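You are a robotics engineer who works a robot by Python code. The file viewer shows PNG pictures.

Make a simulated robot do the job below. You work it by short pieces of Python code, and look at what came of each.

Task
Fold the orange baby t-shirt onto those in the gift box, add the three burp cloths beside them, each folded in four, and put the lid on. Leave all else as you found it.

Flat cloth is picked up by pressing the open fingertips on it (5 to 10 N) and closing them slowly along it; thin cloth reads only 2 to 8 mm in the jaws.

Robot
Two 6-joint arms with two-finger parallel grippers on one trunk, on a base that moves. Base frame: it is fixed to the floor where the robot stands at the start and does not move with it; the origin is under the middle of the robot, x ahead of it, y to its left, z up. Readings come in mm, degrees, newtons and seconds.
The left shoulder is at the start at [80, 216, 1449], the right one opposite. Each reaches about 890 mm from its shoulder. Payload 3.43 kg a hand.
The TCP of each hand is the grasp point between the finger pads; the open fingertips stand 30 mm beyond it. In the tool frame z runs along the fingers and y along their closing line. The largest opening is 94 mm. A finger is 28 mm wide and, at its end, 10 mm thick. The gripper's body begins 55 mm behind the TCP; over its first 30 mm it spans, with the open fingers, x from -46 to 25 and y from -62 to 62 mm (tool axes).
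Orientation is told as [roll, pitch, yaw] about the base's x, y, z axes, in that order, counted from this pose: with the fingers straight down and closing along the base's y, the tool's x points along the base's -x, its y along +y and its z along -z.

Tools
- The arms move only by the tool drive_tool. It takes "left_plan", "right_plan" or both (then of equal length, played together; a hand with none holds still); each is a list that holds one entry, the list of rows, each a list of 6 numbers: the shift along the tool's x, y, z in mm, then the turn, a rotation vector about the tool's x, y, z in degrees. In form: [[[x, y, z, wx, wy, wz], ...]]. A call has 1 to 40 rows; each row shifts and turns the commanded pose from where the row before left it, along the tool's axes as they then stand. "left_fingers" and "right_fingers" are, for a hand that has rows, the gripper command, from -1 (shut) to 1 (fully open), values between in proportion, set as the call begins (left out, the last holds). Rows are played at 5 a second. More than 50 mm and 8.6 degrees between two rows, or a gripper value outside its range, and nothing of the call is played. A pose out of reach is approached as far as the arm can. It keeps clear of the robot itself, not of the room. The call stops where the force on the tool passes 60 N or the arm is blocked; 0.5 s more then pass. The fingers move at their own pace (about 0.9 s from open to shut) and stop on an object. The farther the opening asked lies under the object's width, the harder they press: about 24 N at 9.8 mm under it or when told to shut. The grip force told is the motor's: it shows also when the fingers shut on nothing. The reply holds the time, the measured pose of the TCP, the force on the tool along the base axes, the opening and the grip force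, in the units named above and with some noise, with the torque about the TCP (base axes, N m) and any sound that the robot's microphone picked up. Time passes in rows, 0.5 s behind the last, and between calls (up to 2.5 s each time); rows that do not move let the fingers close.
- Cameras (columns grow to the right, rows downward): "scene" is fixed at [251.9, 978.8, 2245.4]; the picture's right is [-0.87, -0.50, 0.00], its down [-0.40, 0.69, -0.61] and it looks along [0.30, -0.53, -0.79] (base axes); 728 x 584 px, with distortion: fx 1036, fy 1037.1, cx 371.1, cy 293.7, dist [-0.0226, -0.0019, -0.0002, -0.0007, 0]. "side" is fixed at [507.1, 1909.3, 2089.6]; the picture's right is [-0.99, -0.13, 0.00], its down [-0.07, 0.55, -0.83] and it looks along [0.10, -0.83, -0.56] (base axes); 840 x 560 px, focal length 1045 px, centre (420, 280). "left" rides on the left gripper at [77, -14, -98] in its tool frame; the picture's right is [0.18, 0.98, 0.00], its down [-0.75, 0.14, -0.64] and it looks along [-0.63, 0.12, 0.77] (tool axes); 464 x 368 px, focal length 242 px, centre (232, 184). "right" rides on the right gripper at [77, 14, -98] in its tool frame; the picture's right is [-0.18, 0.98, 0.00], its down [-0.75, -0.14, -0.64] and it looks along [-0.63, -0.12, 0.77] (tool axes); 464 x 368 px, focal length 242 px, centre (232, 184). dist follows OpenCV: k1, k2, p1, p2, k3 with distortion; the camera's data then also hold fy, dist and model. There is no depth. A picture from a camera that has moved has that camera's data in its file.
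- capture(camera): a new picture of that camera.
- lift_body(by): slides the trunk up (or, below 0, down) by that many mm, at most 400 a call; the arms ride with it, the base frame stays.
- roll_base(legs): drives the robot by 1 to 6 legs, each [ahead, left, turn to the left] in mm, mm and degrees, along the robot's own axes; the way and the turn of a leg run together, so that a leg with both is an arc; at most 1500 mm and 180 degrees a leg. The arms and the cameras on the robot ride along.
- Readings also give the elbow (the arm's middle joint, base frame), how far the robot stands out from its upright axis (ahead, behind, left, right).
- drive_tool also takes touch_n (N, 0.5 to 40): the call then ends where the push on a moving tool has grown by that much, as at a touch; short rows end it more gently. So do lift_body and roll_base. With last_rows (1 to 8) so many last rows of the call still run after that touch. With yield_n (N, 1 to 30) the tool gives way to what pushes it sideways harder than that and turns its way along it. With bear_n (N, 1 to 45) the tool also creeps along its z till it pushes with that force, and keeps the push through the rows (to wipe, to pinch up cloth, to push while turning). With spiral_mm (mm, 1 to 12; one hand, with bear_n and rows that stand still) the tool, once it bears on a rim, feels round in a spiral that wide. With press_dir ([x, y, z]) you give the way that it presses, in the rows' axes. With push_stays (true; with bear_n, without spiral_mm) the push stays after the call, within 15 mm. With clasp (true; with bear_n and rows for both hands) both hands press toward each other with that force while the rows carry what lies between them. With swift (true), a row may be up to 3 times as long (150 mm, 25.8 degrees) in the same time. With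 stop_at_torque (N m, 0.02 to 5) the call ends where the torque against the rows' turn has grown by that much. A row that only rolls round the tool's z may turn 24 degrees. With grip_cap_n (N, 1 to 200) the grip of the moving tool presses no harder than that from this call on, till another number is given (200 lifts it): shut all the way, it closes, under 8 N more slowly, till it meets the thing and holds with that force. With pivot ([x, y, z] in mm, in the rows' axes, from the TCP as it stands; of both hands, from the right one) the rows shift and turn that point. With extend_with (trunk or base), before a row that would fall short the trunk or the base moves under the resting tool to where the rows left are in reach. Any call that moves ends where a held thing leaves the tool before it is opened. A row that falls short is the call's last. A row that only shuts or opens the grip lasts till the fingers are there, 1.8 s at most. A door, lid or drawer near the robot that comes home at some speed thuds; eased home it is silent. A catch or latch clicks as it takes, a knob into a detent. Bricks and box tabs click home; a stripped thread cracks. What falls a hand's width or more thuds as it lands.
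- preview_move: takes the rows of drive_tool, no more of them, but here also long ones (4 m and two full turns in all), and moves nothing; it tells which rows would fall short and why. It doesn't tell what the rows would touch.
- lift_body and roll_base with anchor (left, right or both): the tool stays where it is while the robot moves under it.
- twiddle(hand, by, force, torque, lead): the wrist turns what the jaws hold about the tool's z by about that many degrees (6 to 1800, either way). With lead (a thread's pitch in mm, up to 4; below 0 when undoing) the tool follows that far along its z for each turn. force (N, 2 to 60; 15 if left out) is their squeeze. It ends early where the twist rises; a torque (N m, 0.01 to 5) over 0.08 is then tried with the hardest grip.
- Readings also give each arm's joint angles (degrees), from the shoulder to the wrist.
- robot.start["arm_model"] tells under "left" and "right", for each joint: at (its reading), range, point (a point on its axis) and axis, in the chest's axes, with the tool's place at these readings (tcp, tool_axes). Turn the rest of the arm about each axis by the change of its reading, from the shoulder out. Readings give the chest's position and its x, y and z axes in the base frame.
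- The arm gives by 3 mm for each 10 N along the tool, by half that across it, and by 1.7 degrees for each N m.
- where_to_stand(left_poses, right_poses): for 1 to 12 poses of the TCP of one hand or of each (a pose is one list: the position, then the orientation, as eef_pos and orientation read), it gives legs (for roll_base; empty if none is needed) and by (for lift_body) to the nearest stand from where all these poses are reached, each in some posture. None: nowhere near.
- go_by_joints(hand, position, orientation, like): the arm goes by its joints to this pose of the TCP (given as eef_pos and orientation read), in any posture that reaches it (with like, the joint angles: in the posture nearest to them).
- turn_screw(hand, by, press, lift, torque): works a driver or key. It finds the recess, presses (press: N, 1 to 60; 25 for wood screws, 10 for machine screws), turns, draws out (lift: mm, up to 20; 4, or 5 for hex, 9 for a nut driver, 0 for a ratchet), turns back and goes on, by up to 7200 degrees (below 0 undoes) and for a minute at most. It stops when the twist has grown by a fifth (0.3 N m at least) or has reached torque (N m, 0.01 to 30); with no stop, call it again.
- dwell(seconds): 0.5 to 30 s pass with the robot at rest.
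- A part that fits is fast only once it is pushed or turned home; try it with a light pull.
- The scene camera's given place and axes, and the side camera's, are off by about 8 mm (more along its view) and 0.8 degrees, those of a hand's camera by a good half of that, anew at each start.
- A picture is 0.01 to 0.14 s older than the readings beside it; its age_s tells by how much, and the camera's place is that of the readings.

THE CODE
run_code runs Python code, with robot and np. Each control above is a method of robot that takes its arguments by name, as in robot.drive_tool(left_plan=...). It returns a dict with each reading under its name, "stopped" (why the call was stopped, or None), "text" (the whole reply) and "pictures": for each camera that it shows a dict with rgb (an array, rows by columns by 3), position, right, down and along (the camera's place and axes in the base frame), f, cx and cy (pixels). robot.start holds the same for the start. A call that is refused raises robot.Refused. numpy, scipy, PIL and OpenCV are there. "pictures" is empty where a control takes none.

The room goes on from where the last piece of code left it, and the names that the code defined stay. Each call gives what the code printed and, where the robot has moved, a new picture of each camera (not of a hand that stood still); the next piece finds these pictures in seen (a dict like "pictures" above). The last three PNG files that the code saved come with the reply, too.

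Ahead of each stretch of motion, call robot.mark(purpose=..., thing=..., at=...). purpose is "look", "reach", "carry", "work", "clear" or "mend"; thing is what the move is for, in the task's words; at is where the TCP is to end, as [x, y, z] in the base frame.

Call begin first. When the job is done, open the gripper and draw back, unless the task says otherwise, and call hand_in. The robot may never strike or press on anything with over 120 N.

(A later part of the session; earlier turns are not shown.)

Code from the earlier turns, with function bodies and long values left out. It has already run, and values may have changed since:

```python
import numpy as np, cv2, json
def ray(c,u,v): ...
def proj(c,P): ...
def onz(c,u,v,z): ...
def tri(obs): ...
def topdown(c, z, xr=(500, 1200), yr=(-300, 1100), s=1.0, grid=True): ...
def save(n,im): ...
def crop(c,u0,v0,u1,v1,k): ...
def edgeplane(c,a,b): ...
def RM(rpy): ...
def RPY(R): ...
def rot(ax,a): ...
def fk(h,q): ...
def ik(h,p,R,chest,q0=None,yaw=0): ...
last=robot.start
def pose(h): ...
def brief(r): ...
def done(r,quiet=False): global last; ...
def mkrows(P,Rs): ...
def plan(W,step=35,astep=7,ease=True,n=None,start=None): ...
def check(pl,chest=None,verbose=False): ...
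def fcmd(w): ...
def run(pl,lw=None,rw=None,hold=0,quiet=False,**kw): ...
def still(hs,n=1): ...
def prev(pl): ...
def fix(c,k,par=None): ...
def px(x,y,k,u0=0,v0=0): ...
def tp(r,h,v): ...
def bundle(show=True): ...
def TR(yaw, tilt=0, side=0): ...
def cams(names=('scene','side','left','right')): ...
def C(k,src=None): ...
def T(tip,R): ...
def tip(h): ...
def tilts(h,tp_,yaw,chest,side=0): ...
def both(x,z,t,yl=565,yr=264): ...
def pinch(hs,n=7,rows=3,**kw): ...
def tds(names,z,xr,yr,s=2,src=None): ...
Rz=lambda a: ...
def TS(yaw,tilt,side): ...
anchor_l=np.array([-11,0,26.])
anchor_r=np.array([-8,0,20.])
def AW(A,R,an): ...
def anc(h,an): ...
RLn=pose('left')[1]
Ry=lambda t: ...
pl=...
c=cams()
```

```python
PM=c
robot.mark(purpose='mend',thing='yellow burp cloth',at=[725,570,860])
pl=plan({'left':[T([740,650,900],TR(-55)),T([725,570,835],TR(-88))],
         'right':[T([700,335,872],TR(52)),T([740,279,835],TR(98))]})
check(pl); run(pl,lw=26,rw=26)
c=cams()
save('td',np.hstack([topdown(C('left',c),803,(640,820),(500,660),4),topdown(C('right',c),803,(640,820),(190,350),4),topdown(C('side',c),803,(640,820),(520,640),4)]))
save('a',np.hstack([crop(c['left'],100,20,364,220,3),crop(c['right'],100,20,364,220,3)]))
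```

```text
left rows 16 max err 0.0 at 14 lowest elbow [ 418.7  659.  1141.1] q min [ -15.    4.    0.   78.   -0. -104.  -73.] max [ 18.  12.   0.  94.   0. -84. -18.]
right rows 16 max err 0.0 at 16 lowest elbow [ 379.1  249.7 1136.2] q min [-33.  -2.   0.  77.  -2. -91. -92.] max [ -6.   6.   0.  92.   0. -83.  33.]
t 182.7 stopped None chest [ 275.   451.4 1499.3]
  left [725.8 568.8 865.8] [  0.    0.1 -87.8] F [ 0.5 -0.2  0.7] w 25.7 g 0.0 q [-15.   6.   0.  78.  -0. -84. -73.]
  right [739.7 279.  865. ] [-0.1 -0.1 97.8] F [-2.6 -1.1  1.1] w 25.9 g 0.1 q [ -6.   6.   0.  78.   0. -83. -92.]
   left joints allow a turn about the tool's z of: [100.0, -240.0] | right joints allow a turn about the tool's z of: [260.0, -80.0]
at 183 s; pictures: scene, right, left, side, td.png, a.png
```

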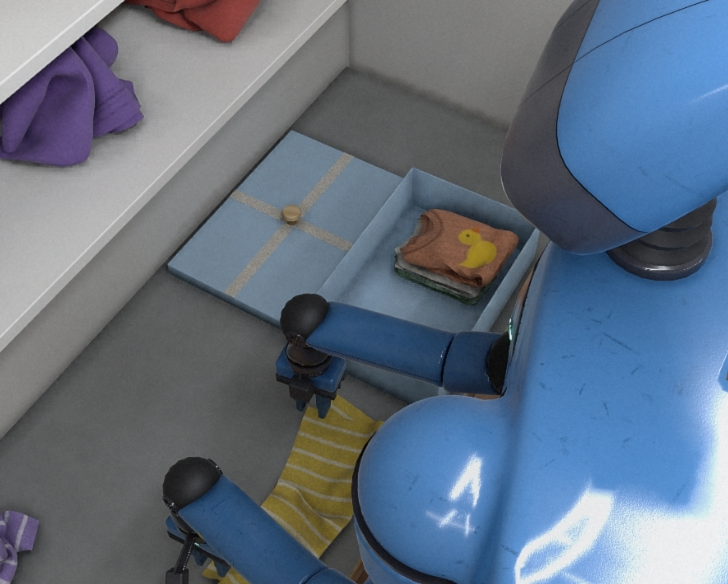

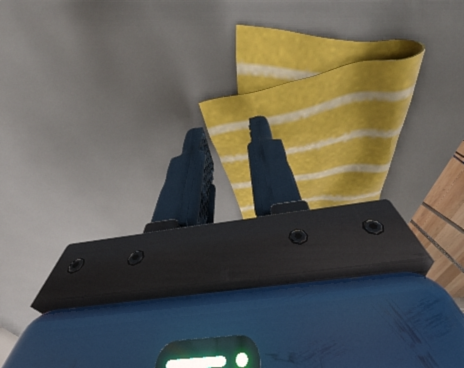

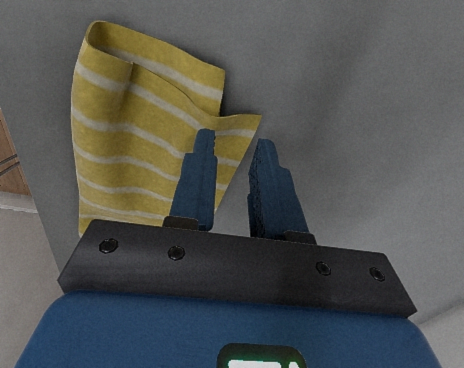

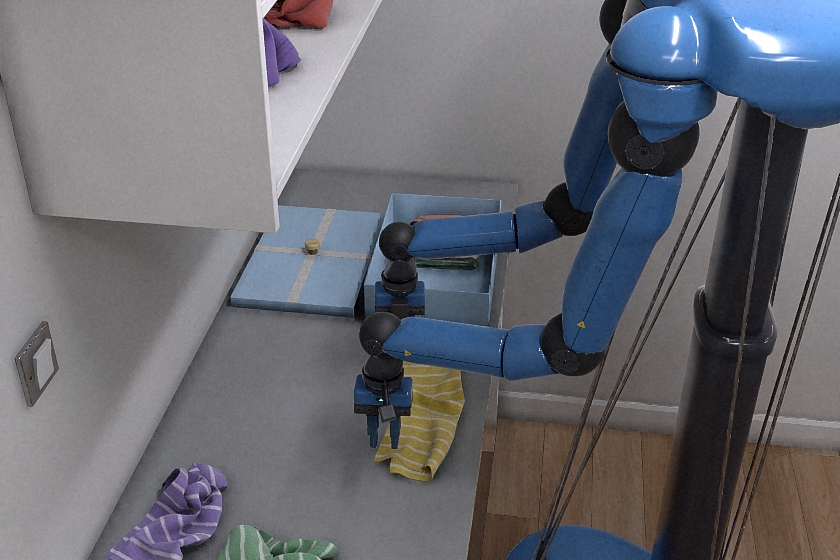

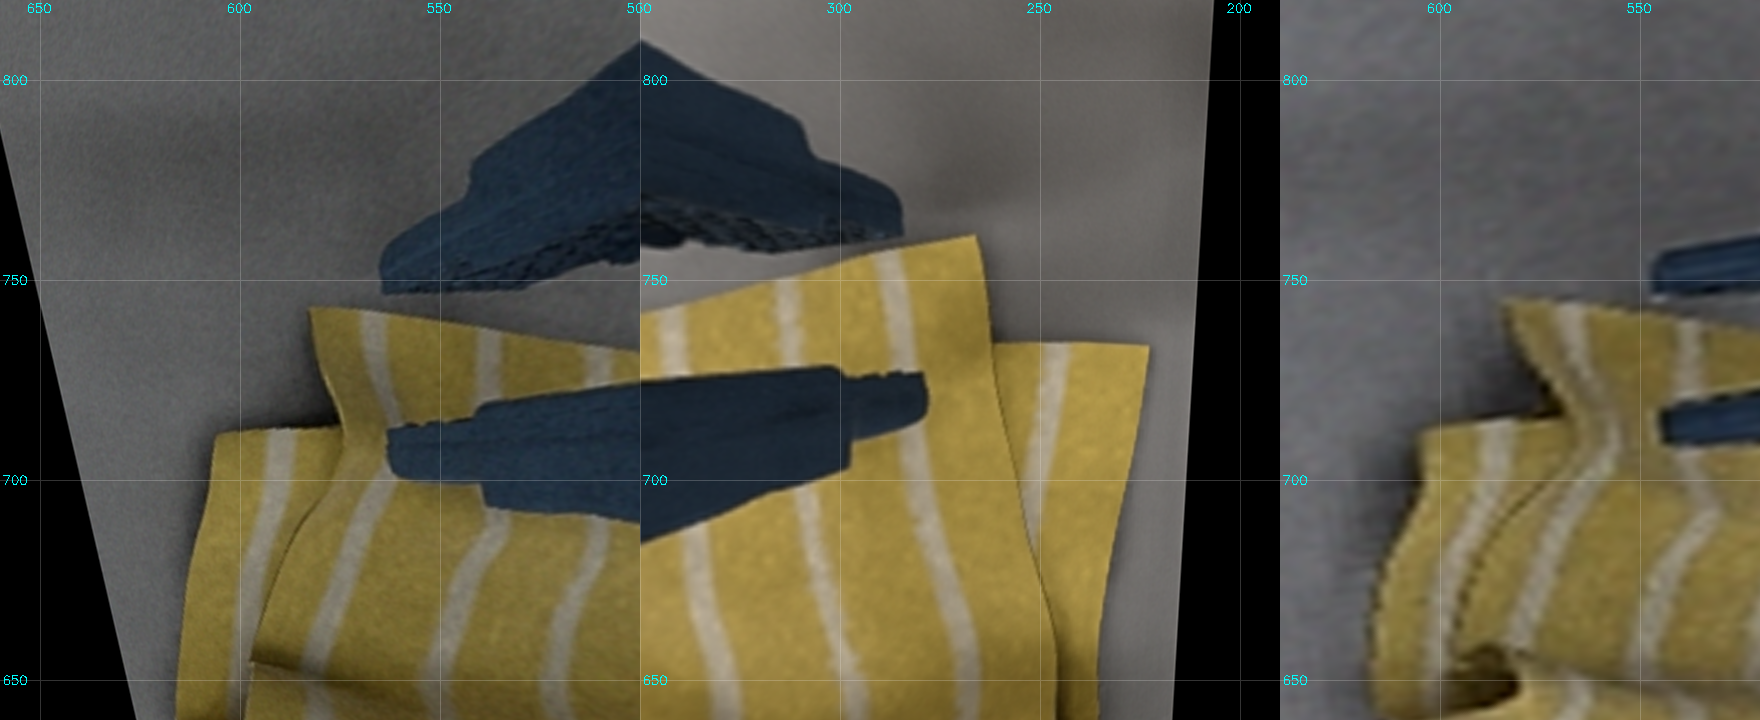

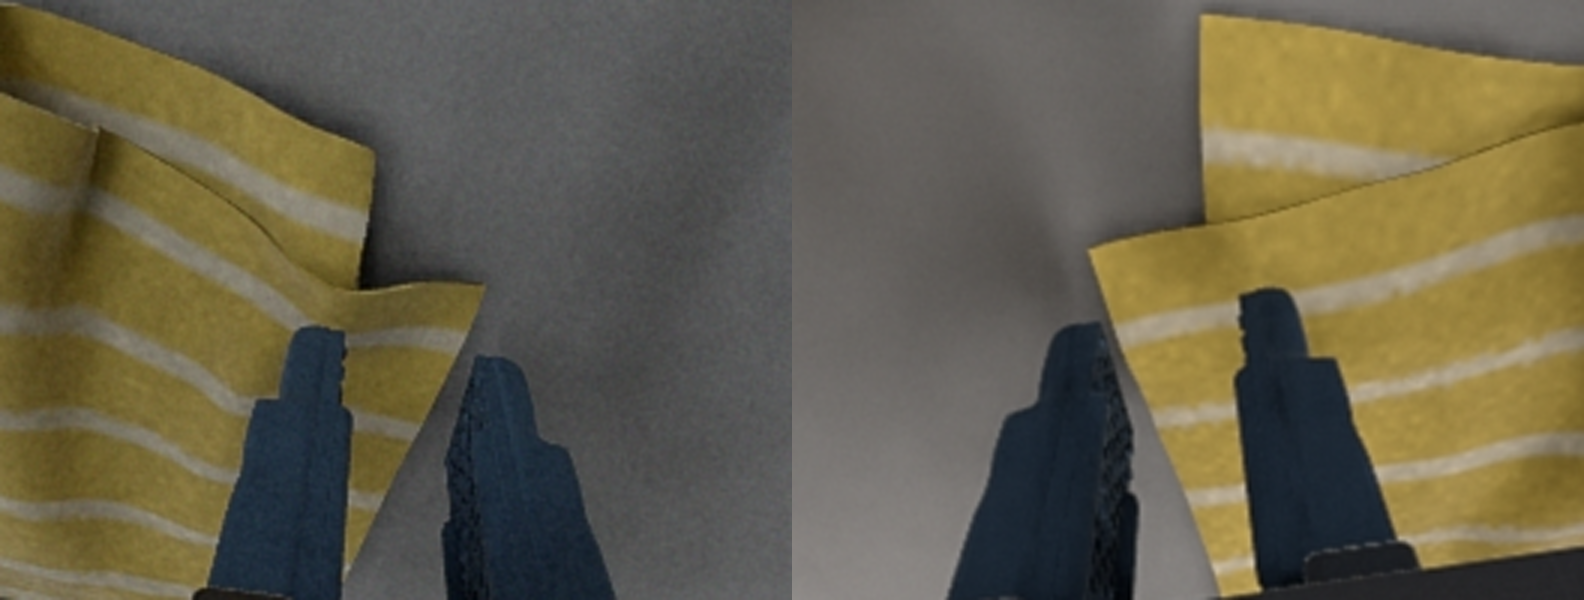

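```python
run(plan({'left':[T([724,569,806],TR(-95))],'right':[T([740,277,806],TR(102))]},step=15),quiet=True)
pinch(['left','right'],n=7,rows=2)
robot.mark(purpose='mend',thing='yellow burp cloth',at=[622,600,945])
pl=plan({'left':[T([712,576,840],TR(-93)),T([668,594,888],TR(-90,3)),T([618,602,915],TR(-90,6))],
         'right':[T([726,268,840],TR(97)),T([679,245,888],TR(91,3)),T([626,236,915],TR(90,6))]},step=18)
check(pl); run(pl,lw=0,rw=0,grip_cap_n=200)
c=cams()
save('td',np.vstack([tds(['scene','side'],802,(560,800),(180,680),1.8,src=c),tds(['left','right'],802,(560,800),(180,680),1.8,src=c)]))
```

```text
t 186.7 stopped None chest [ 273.1  451.2 1499.3]
  left [722.4 569.1 832.8] [ -0.2  -0.1 -95. ] F [-0.3  0.   5.3] w 0.0 g 18.6 q [-15.   7.   0.  70.   0. -77. -80.]
  right [739.2 276.9 832.7] [ -0.1   0.2 101.9] F [-3.5 -1.1  6.2] w 0.0 g 19.3 q [ -6.   8.   0.  69.  -0. -77. -96.]
   left joints allow a turn about the tool's z of: [90.0, -250.0] | right joints allow a turn about the tool's z of: [260.0, -70.0]
touch z {'left': np.float64(803.2002284625893), 'right': np.float64(802.8000456926013)}
left rows 12 max err 0.0 at 10 lowest elbow [ 353.3  666.8 1135.2] q min [-15. -17.   0.  70.  -2. -92. -80.] max [-14.   7.   0. 115.   0. -77. -75.]
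right rows 12 max err 0.0 at 10 lowest elbow [ 356.2  235.8 1135.2] q min [ -6. -17.   0.  69.  -0. -92. -96.] max [  0.   8.   0. 115.   0. -77. -89.]
t 189.6 stopped None chest [ 274.7  451.5 1499.3]
  left [615.6 602.6 942.6] [  5.9   0.  -90.2] F [ 3.3 -0.8  0.3] w 0.0 g 19.3 q [-15. -17.   0. 114.  -2. -92. -75.]
  right [623.2 235.3 943.2] [-5.9 -0.2 90.1] F [ 0.6 -1.1 -0.7] w 0.0 g 19.4 q [  0. -17.   0. 115.   0. -92. -90.]
   left joints allow a turn about the tool's z of: [90.0, -240.0] | right joints allow a turn about the tool's z of: [260.0, -80.0]
at 190 s; pictures: scene, right, left, side, td.png
```

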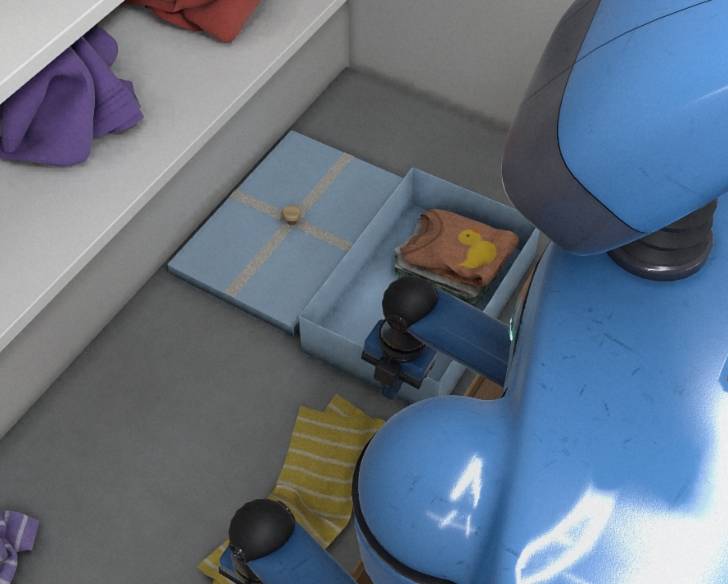

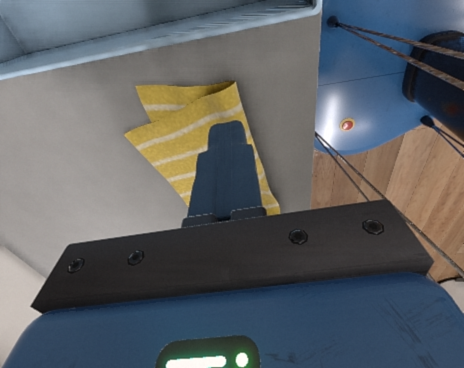

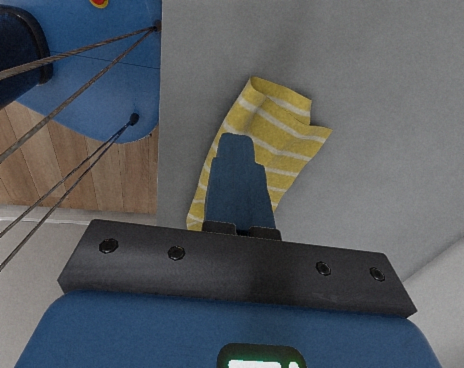

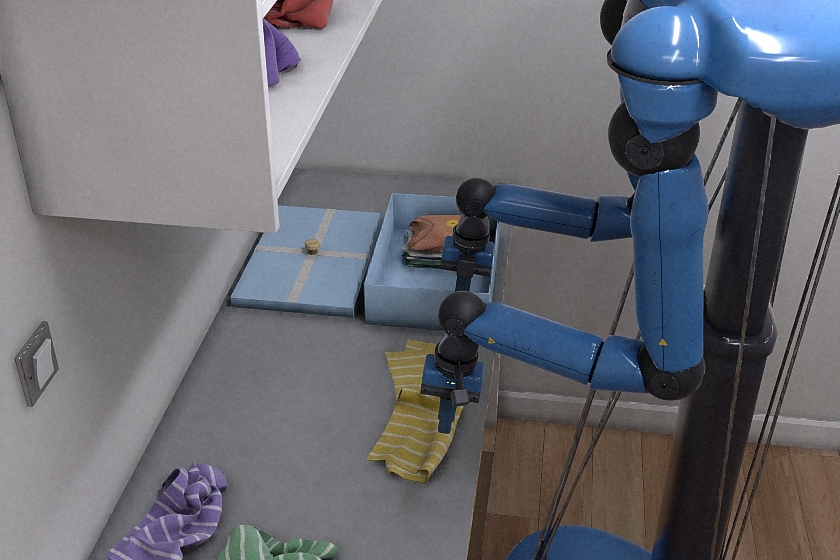

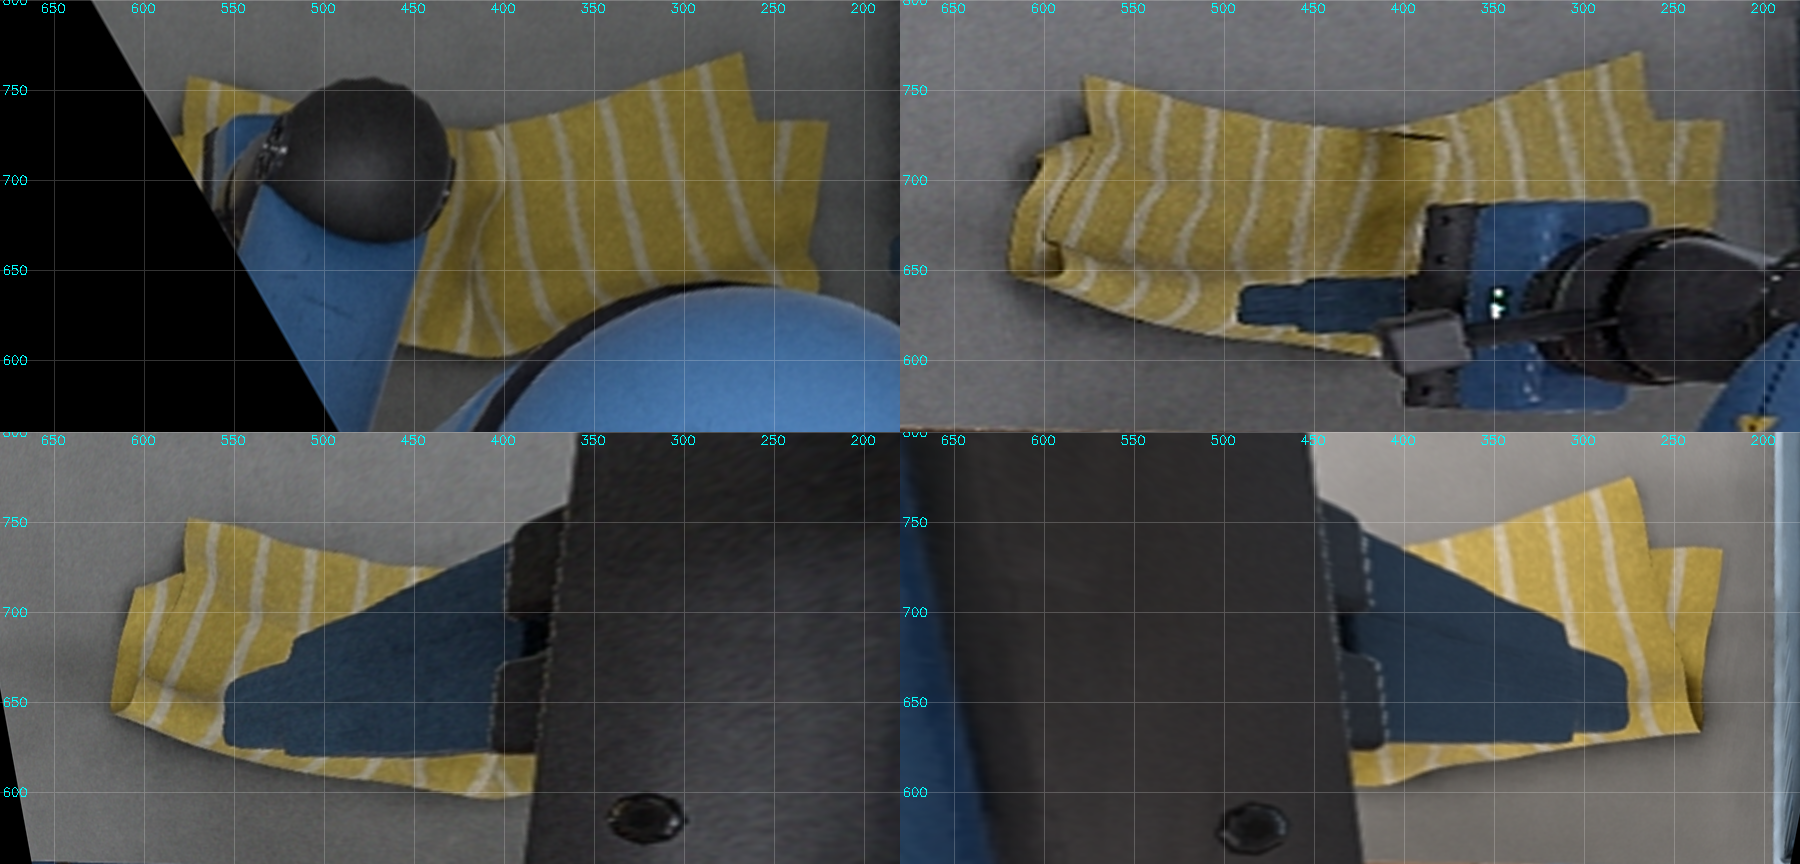

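```python
robot.mark(purpose='mend',thing='yellow burp cloth',at=[752,560,832])
pl=plan({'left':[T([705,570,850],TR(-99)),T([730.5,562,805],TR(-102))],'right':[T([718,268,850],TR(104)),T([745.5,279,805],TR(109))]},step=25)
run(pl,lw=29,rw=29,quiet=True)
run(still(['left','right'],3),bear_n=6,quiet=True); print(tip('left'),tip('right'))
tl,tr=tip('left'),tip('right')
pl=plan({'left':[T(tl+[22,-2,0],pose('left')[1])],'right':[T(tr+[18,3,0],pose('right')[1])]},n=3,ease=False)
run(pl,bear_n=7,hold=1); print(tip('left'),tip('right'))
c=cams()
save('a',np.hstack([crop(c['left'],100,20,364,220,3),crop(c['right'],100,20,364,220,3)]))
```

```text
[731.5 562.3 803. ] [746.3 278.9 802.9]
t 193.9 stopped None chest [ 273.4  451.5 1499.4]
  left [752.3 559.8 832.6] [   0.    -0.2 -101.7] F [-3.  -0.2  7.3] w 29.6 g 1.7 q [-15.  13.   0.  62.   0. -75. -87.]
  right [763.  281.7 832. ] [  0.3  -0.1 108.9] F [-5.1 -1.1  6.9] w 28.9 g 0.0 q [  -6.   12.    0.   63.    0.  -76. -103.]
   left joints allow a turn about the tool's z of: [80.0, -260.0] | right joints allow a turn about the tool's z of: [270.0, -70.0]
[752.3 559.7 802.6] [762.8 281.7 802. ]
at 194 s; pictures: scene, right, left, side, a.png
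```

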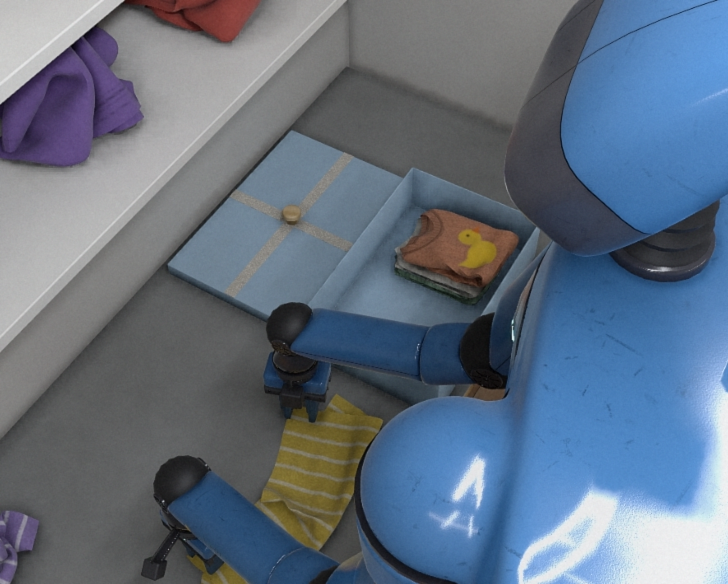

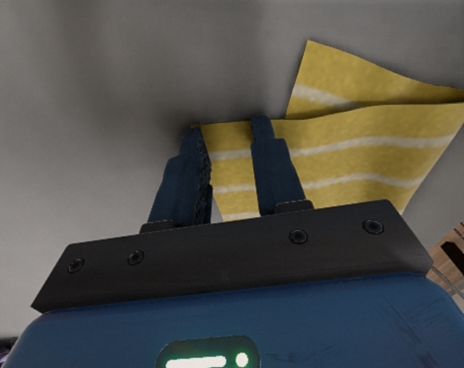

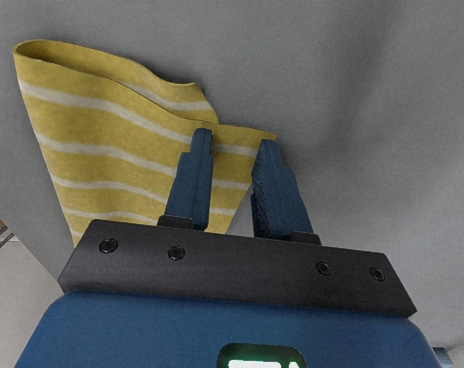

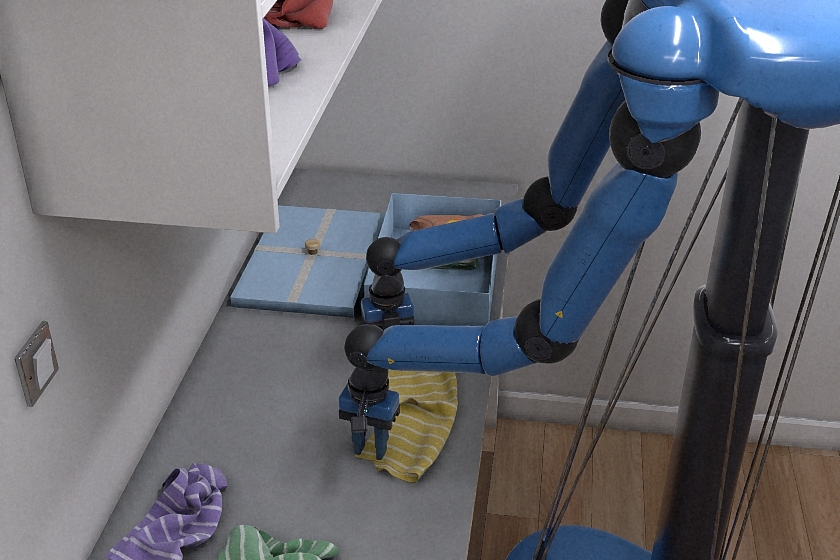

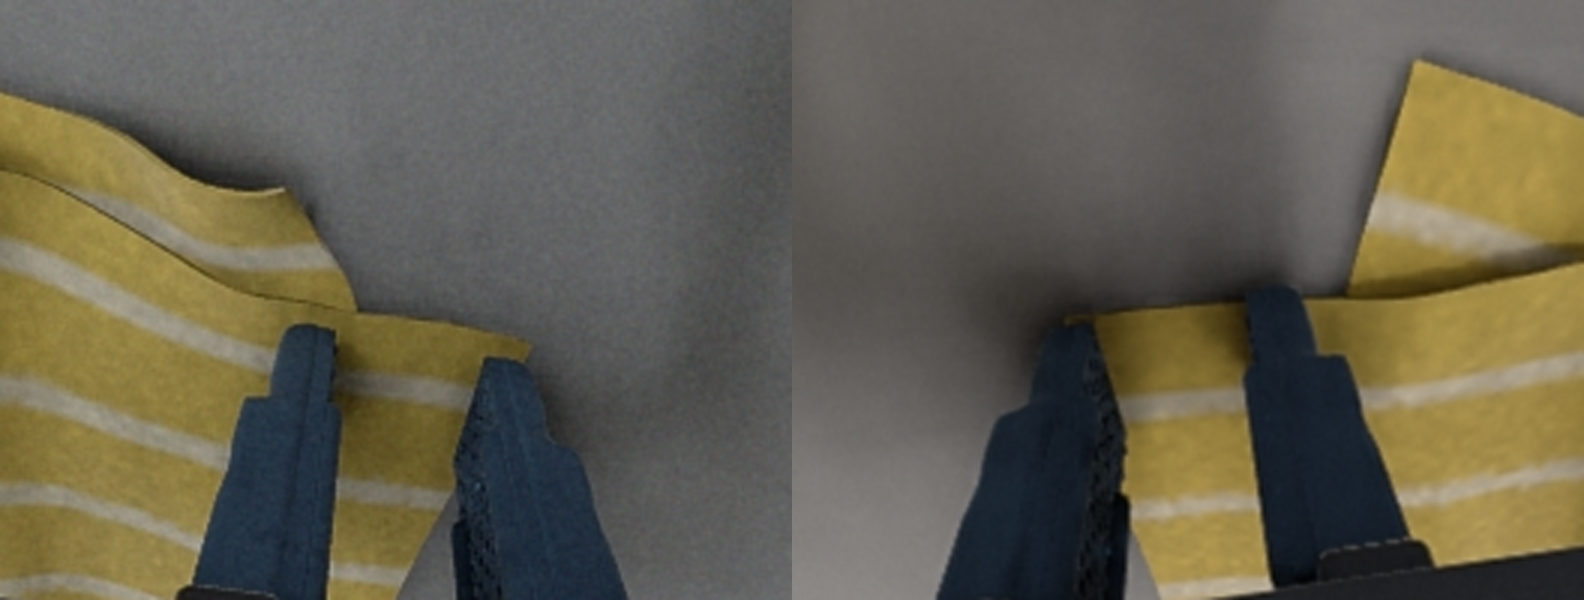

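```python
tl,tr=tip('left'),tip('right')
pl=plan({'left':[T(tl,Ry(-1.6)@pose('left')[1])],'right':[T(tr,Ry(-0.3)@pose('right')[1])]},n=1,ease=False)
run(pl,bear_n=9,hold=1,quiet=True)
run(still(['left','right'],2),bear_n=9,lw=0,rw=0,grip_cap_n=30)
c=cams()
save('a',np.hstack([crop(c['left'],140,70,340,190,4),crop(c['right'],140,70,340,190,4)]))
```

```text
t 200.5 stopped None chest [ 273.2  451.7 1499.4]
  left [754.2 559.8 832.5] [  -1.3   -0.1 -101.7] F [-0.2  0.3  8.1] w 2.9 g 5.6 q [-15.  14.   0.  61.   0. -76. -87.]
  right [766.1 282.3 831.9] [ -0.2   0.1 108.9] F [-0.9 -1.8 10.6] w 1.8 g 2.5 q [  -6.   13.    0.   62.    0.  -75. -102.]
   left joints allow a turn about the tool's z of: [80.0, -260.0] | right joints allow a turn about the tool's z of: [270.0, -70.0]
at 201 s; pictures: scene, right, left, side, a.png
```

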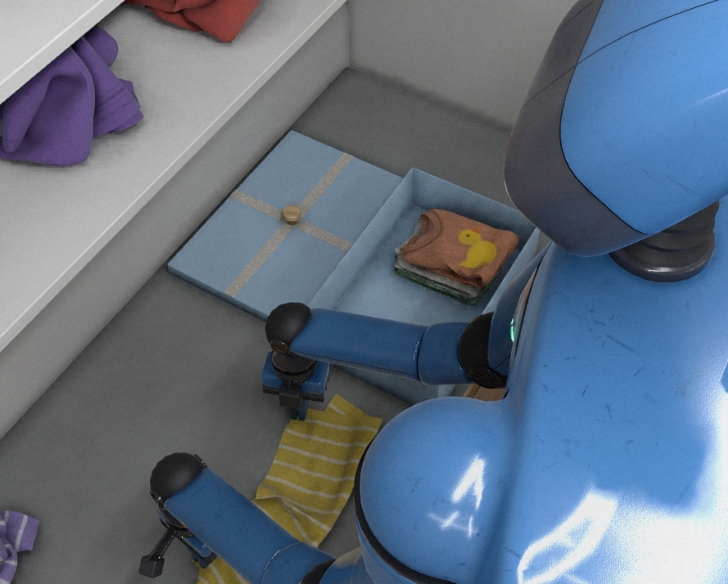

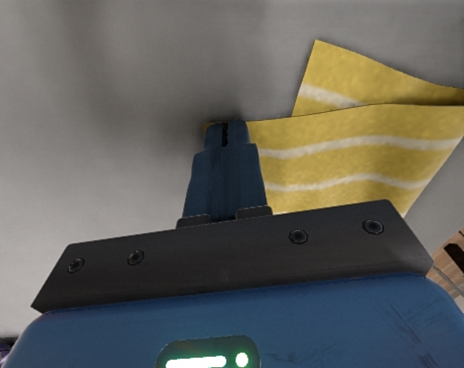

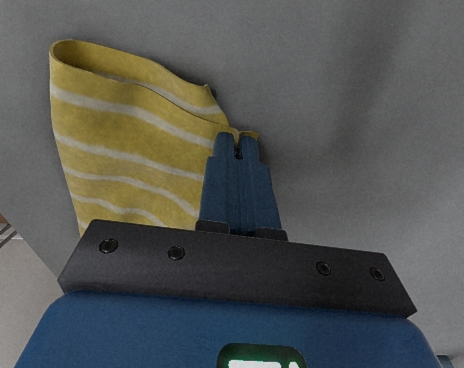

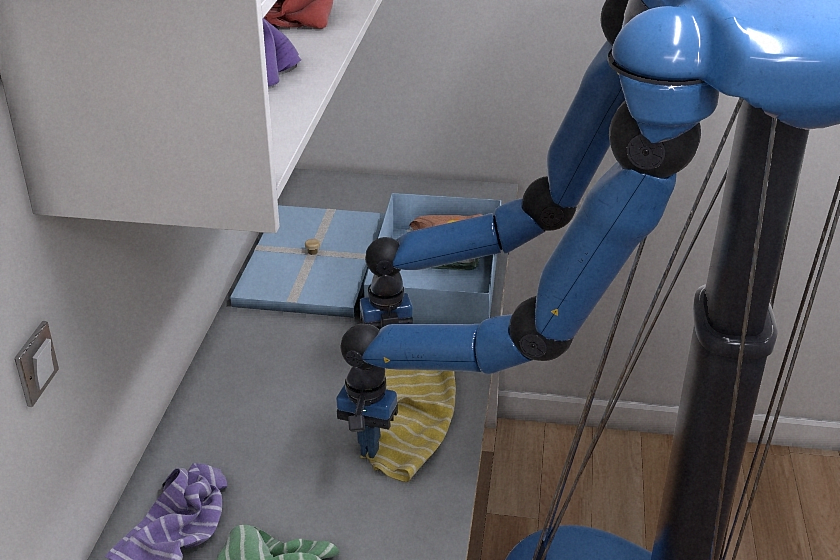

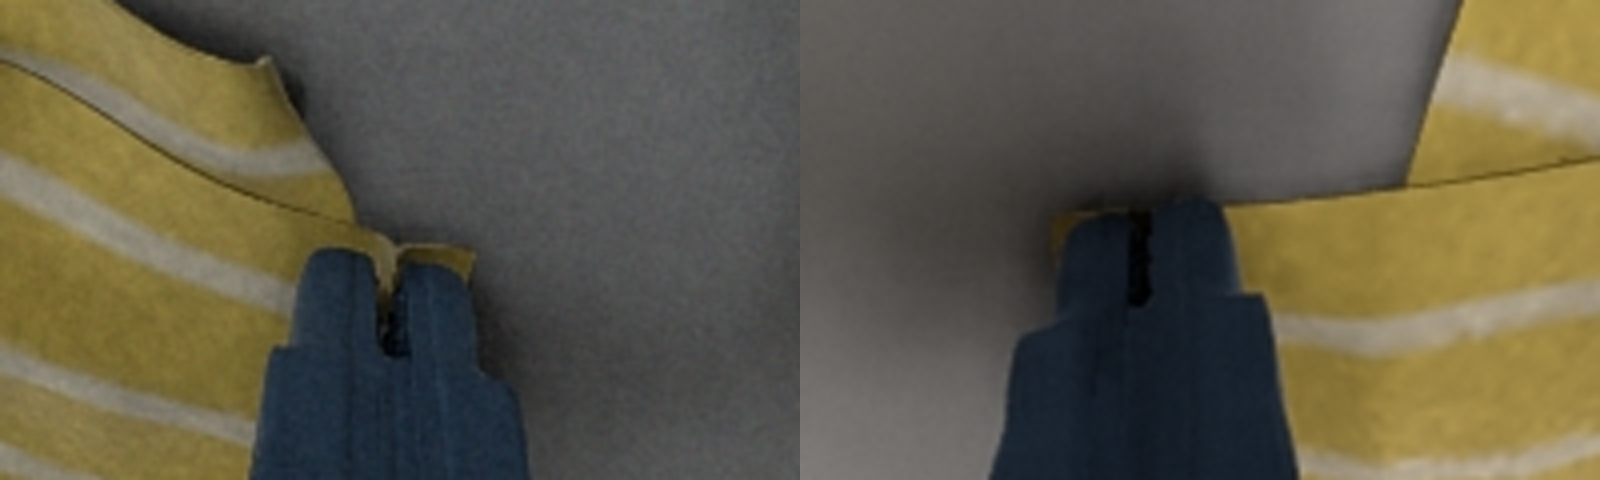

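```python
robot.mark(purpose='mend',thing='yellow burp cloth',at=[780,602,1050])
run(plan({'left':[T([750,566,835],TR(-97))],'right':[T([758,274,835],TR(101))]},step=15),lw=0,rw=0,grip_cap_n=200)
if last['left_width']>0.5 and last['right_width']>0.5:
    pl=plan({'left':[T([730,594,920],TR(-90,3)),T([785,602,1022],TR(-90,12))],'right':[T([732,246,920],TR(90,3)),T([785,240,1022],TR(90,12))]},step=22)
    check(pl); run(pl,hold=2)
c=cams()
save('a',np.hstack([crop(c['left'],60,0,404,240,3),crop(c['right'],100,0,364,240,3)]))
```

```text
t 201.7 stopped stopped in row 4 (right hand): the held thing left the tool; the commanded pose is now the measured one chest [ 276.   451.4 1499.3]
  left [751.  564.9 855.8] [ -0.3  -0.2 -98.1] F [ 1.4 -0.9  1. ] w 2.8 g 6.2 q [-15.  11.   0.  70.   0. -81. -84.]
  right [757.7 274.6 854.1] [  0.3   0.1 102.6] F [-1.1 -0.4 -0.1] w 0.6 g 0.1 q [ -5.  10.   0.  71.  -0. -81. -97.]
   left joints allow a turn about the tool's z of: [80.0, -250.0] | right joints allow a turn about the tool's z of: [270.0, -70.0] | stopped in row 4 (right hand): the held thing left the tool; the commanded pose is now the measured one
left rows 12 max err 0.0 at 10 lowest elbow [ 404.1  657.4 1138.7] q min [ -15.    2.    0.   70.   -2. -104.  -84.] max [-10.  11.   0. 108.   0. -81. -79.]
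right rows 12 max err 0.0 at 10 lowest elbow [ 400.1  237.1 1137.8] q min [  -5.    1.    0.   71.   -0. -104.  -97.] max [ -0.  10.   0. 110.  -0. -81. -88.]
t 204.7 stopped None chest [ 275.1  451.5 1499.3]
  left [ 778.1  601.7 1051.7] [ 12.1   0.1 -89.9] F [ 0.9  1.  -0.2] w 2.8 g 5.6 q [ -10.    8.    0.  108.   -2. -104.  -81.]
  right [ 778.3  240.1 1052.1] [-12.   -0.1  89.8] F [-2.3 -1.2 -1.7] w 0.6 g 0.0 q [  -0.    7.    0.  110.   -0. -105.  -89.]
   left joints allow a turn about the tool's z of: [90.0, -250.0] | right joints allow a turn about the tool's z of: [260.0, -80.0]
at 205 s; pictures: scene, right, left, side, a.png
```

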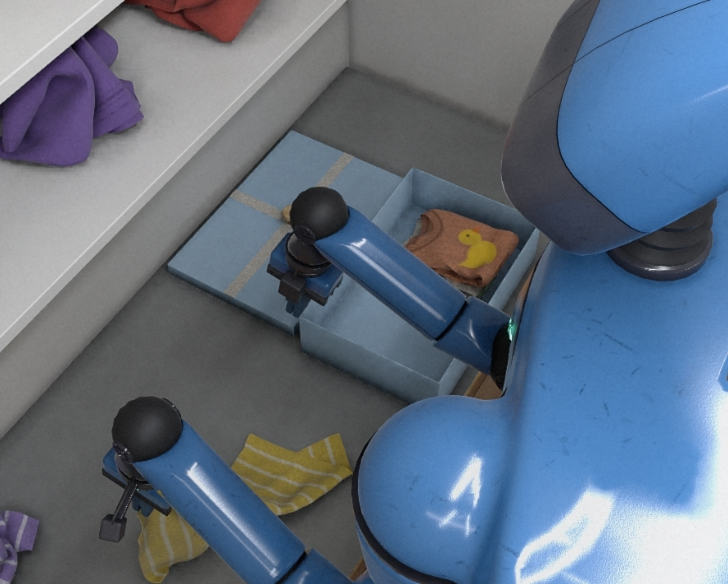

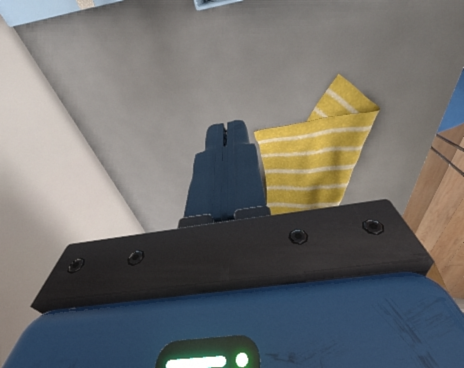

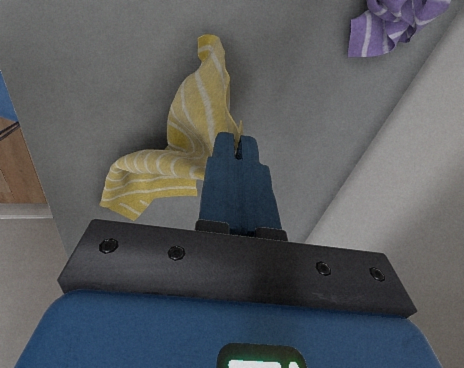

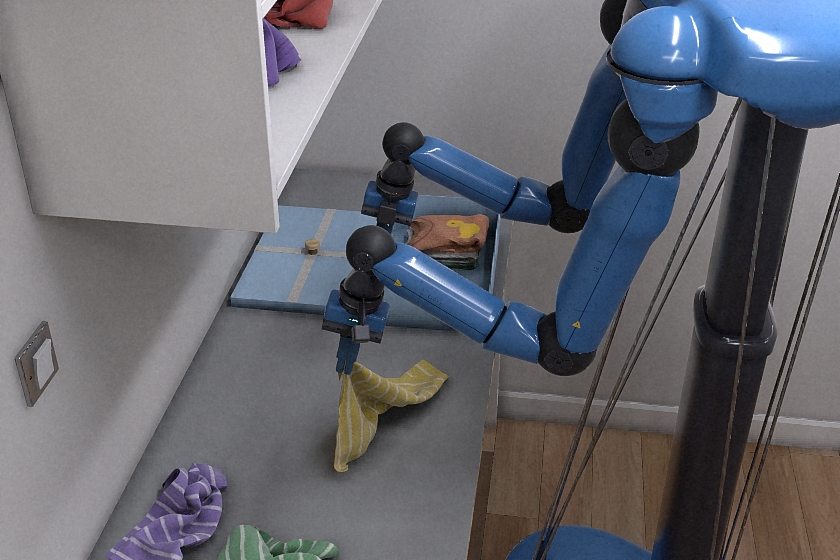

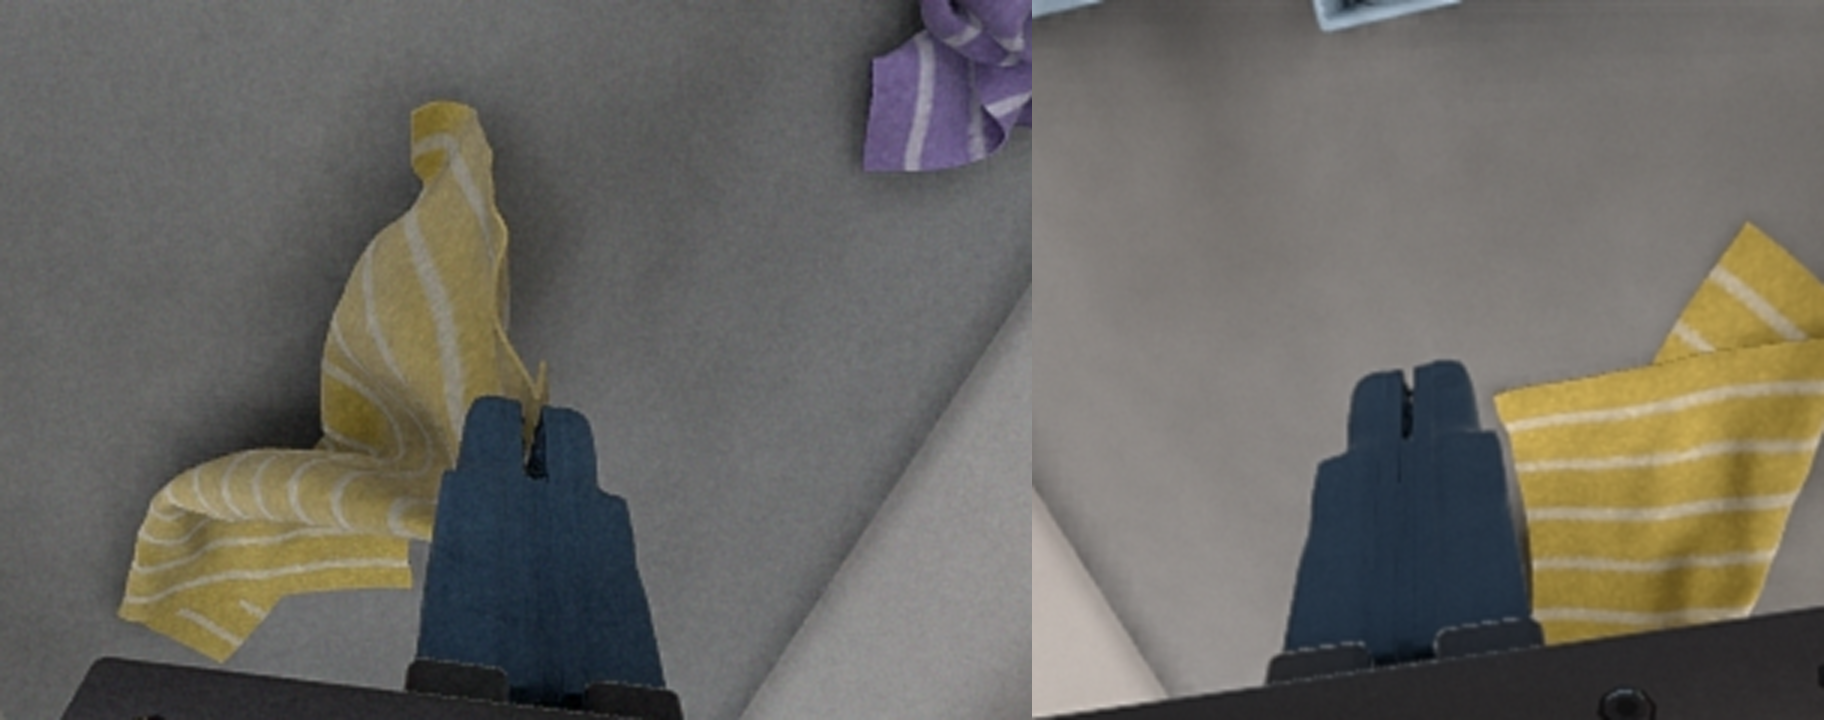

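```python
save('td',tds(['scene','right'],802,(620,860),(260,520),3.2,src=c))
print(onz(C('right',c),255,131,802),onz(C('scene',c),249,433,802))
```

```text
[814.7 356.  802. ] [814.5 352.1 802. ]
at 205 s; pictures: td.png
```

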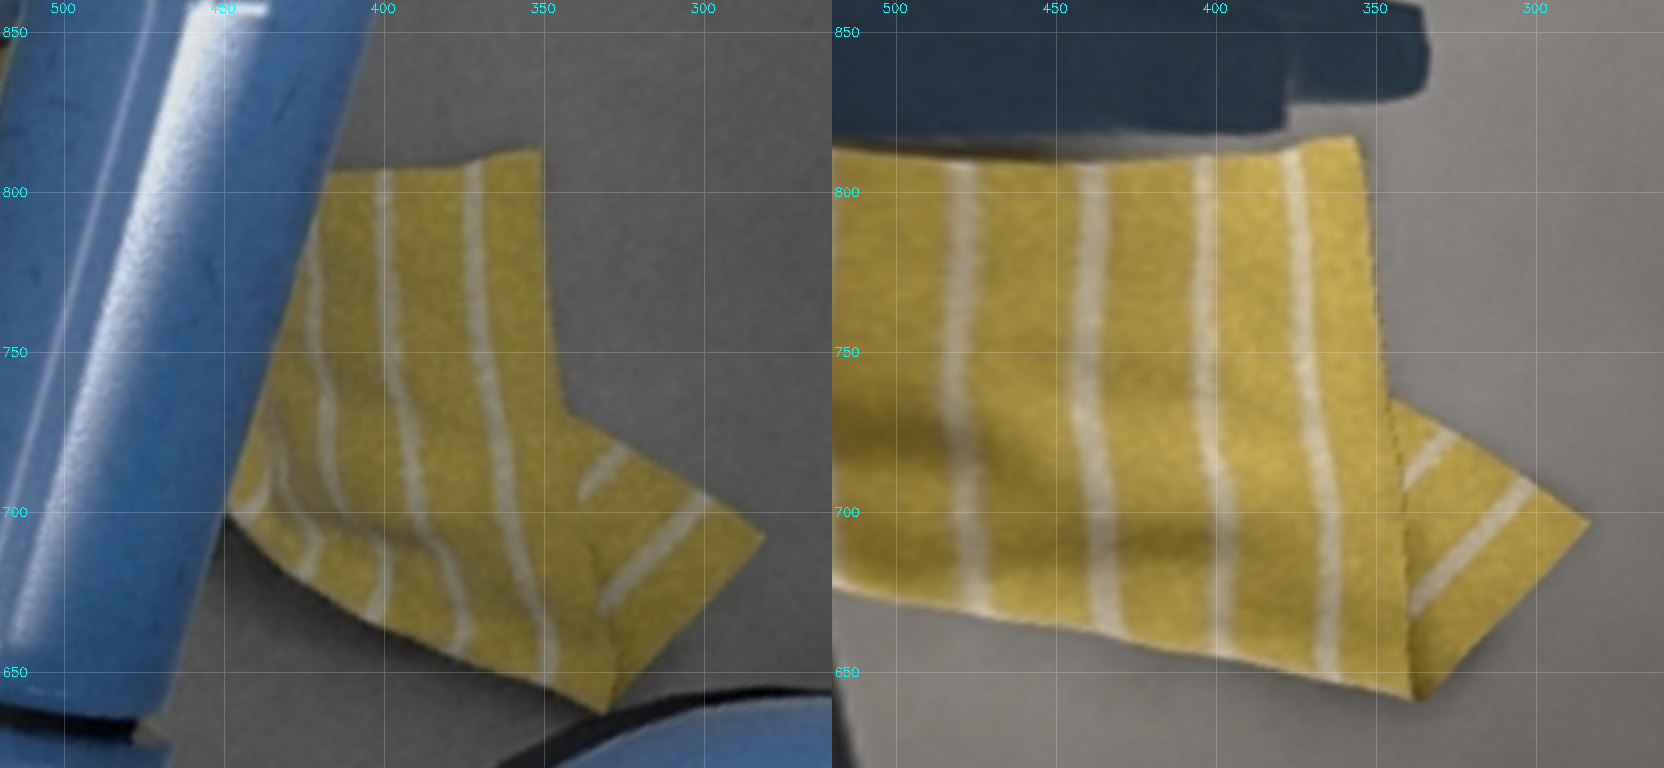

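```python
def pinch(hs,n=8):
    run(still(hs,3),bear_n=n,quiet=True); z={h:round(float(tip(h)[2]),1) for h in hs}
    a={('lw' if h=='left' else 'rw'):0 for h in hs}
    r=run(still(hs,2),bear_n=n,grip_cap_n=200,**a); print('touch z',z); return r
robot.mark(purpose='mend',thing='yellow burp cloth',at=[788,369,832])
pl=plan({'right':[T([788,345,880],TR(90,3)),T([788,369,805],TR(90))]})
check(pl); run(pl,rw=36,quiet=True)
pinch(['right'])
c=cams(['right'])
save('a',crop(c['right'],140,70,340,190,5))
```

```text
right rows 9 max err 0.0 at 0 lowest elbow [ 435.1  236.9 1143.9] q min [ -17.    7.    0.   52.   -1. -105.  -89.] max [ -0.  21.   0. 110.   0. -72. -73.]
t 213.7 stopped None chest [ 273.7  451.8 1499.3]
  left [ 777.2  602.4 1052.3] [ 12.2   0.1 -89.8] F [0.3 0.3 0.2] w 2.8 g 5.7 q [ -10.    8.    0.  108.   -2. -104.  -81.]
  right [787.1 368.9 832. ] [-0.2  0.  90.1] F [-4.5  0.3  7.6] w 2.9 g 11.2 q [-17.  21.   0.  51.   0. -71. -73.]
   right joints allow a turn about the tool's z of: [240.0, -100.0]
touch z {'right': 801.9}
at 214 s; pictures: scene, right, side, a.png
```

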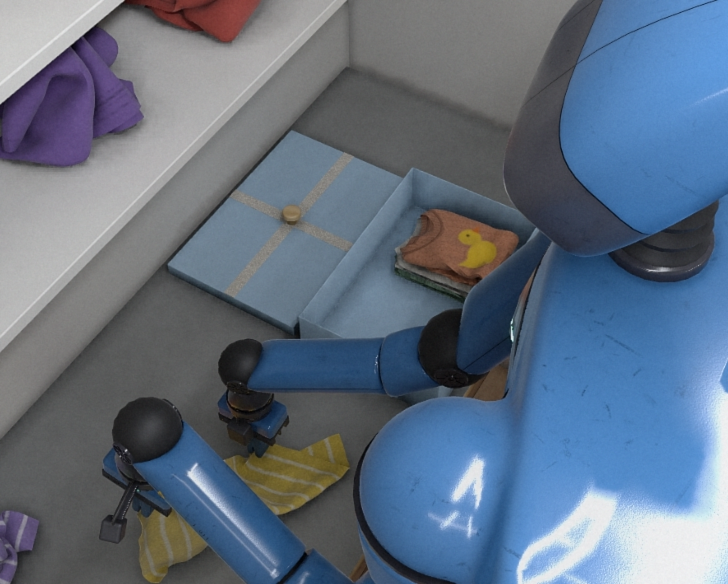

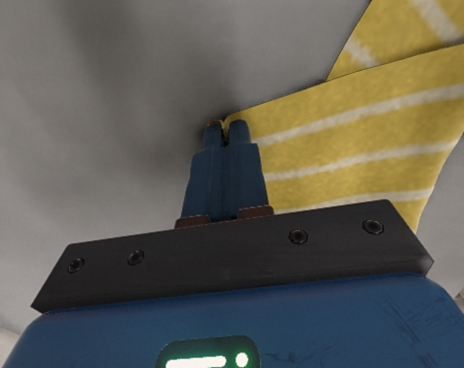

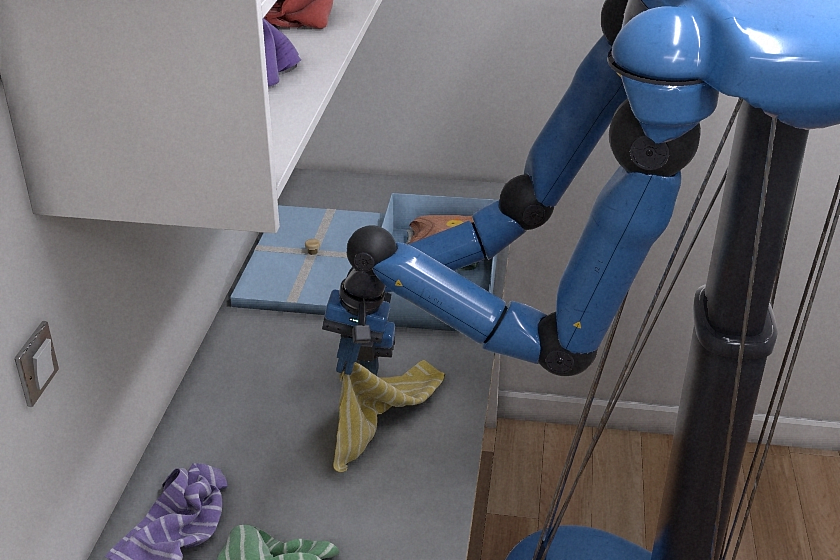

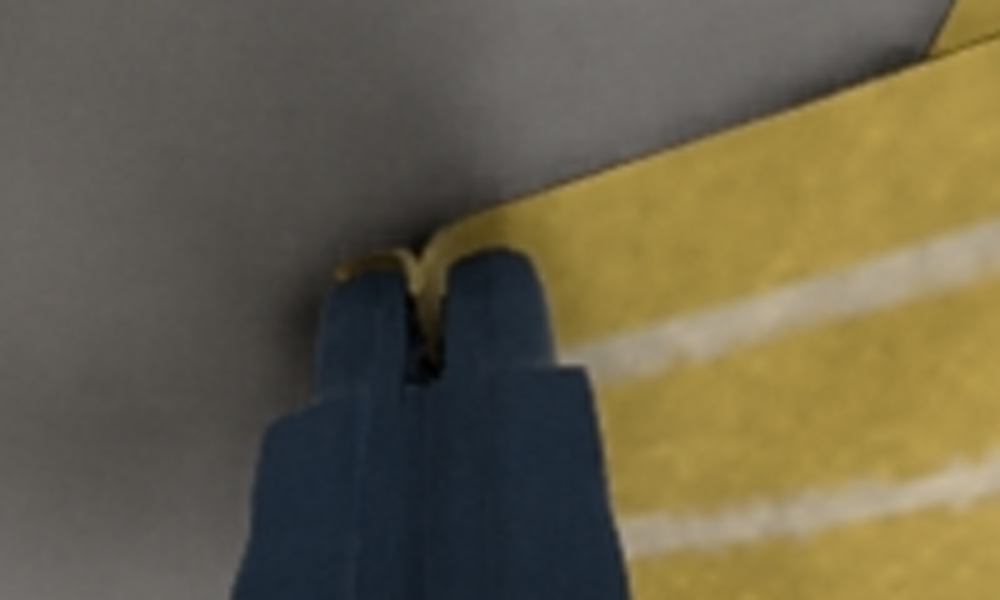

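```python
robot.mark(purpose='mend',thing='yellow burp cloth',at=[779,241,1058])
pl=plan({'right':[T([787,345,850],TR(90,1)),T([786,285,935],TR(90,5)),T([785,241,1032],TR(90,12))],
         'left':[(None,None),T([785,602,1025],TR(-90,12)),T([785,603,1029],TR(-90,12))]},step=22)
check(pl); run(pl,hold=2)
c=cams()
save('a',np.hstack([crop(c['left'],60,0,404,240,3),crop(c['right'],100,0,364,240,3)]))
```

```text
right rows 14 max err 0.0 at 14 lowest elbow [ 438.5  238.1 1145.1] q min [ -17.    8.    0.   51.   -1. -106.  -89.] max [ -0.  21.   0. 110.  -0. -71. -73.]
left rows 14 max err 0.0 at 12 lowest elbow [ 437.   653.2 1145.4] q min [ -10.    8.    0.  108.   -2. -105.  -81.] max [ -10.    8.    0.  109.   -2. -104.  -81.]
t 217.0 stopped None chest [ 275.2  451.5 1499.3]
  left [ 779.5  602.4 1057.7] [ 11.8  -0.1 -90.2] F [ 0.5 -2.3  1.2] w 2.8 g 5.9 q [ -10.    8.    0.  109.   -2. -106.  -81.]
  right [ 779.8  241.2 1057.7] [-11.9   0.1  89.8] F [-0.2  0.  -1.3] w 2.8 g 10.9 q [  -1.    7.    0.  110.   -0. -106.  -89.]
   left joints allow a turn about the tool's z of: [90.0, -250.0] | right joints allow a turn about the tool's z of: [260.0, -80.0]
at 217 s; pictures: scene, right, left, side, a.png
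```

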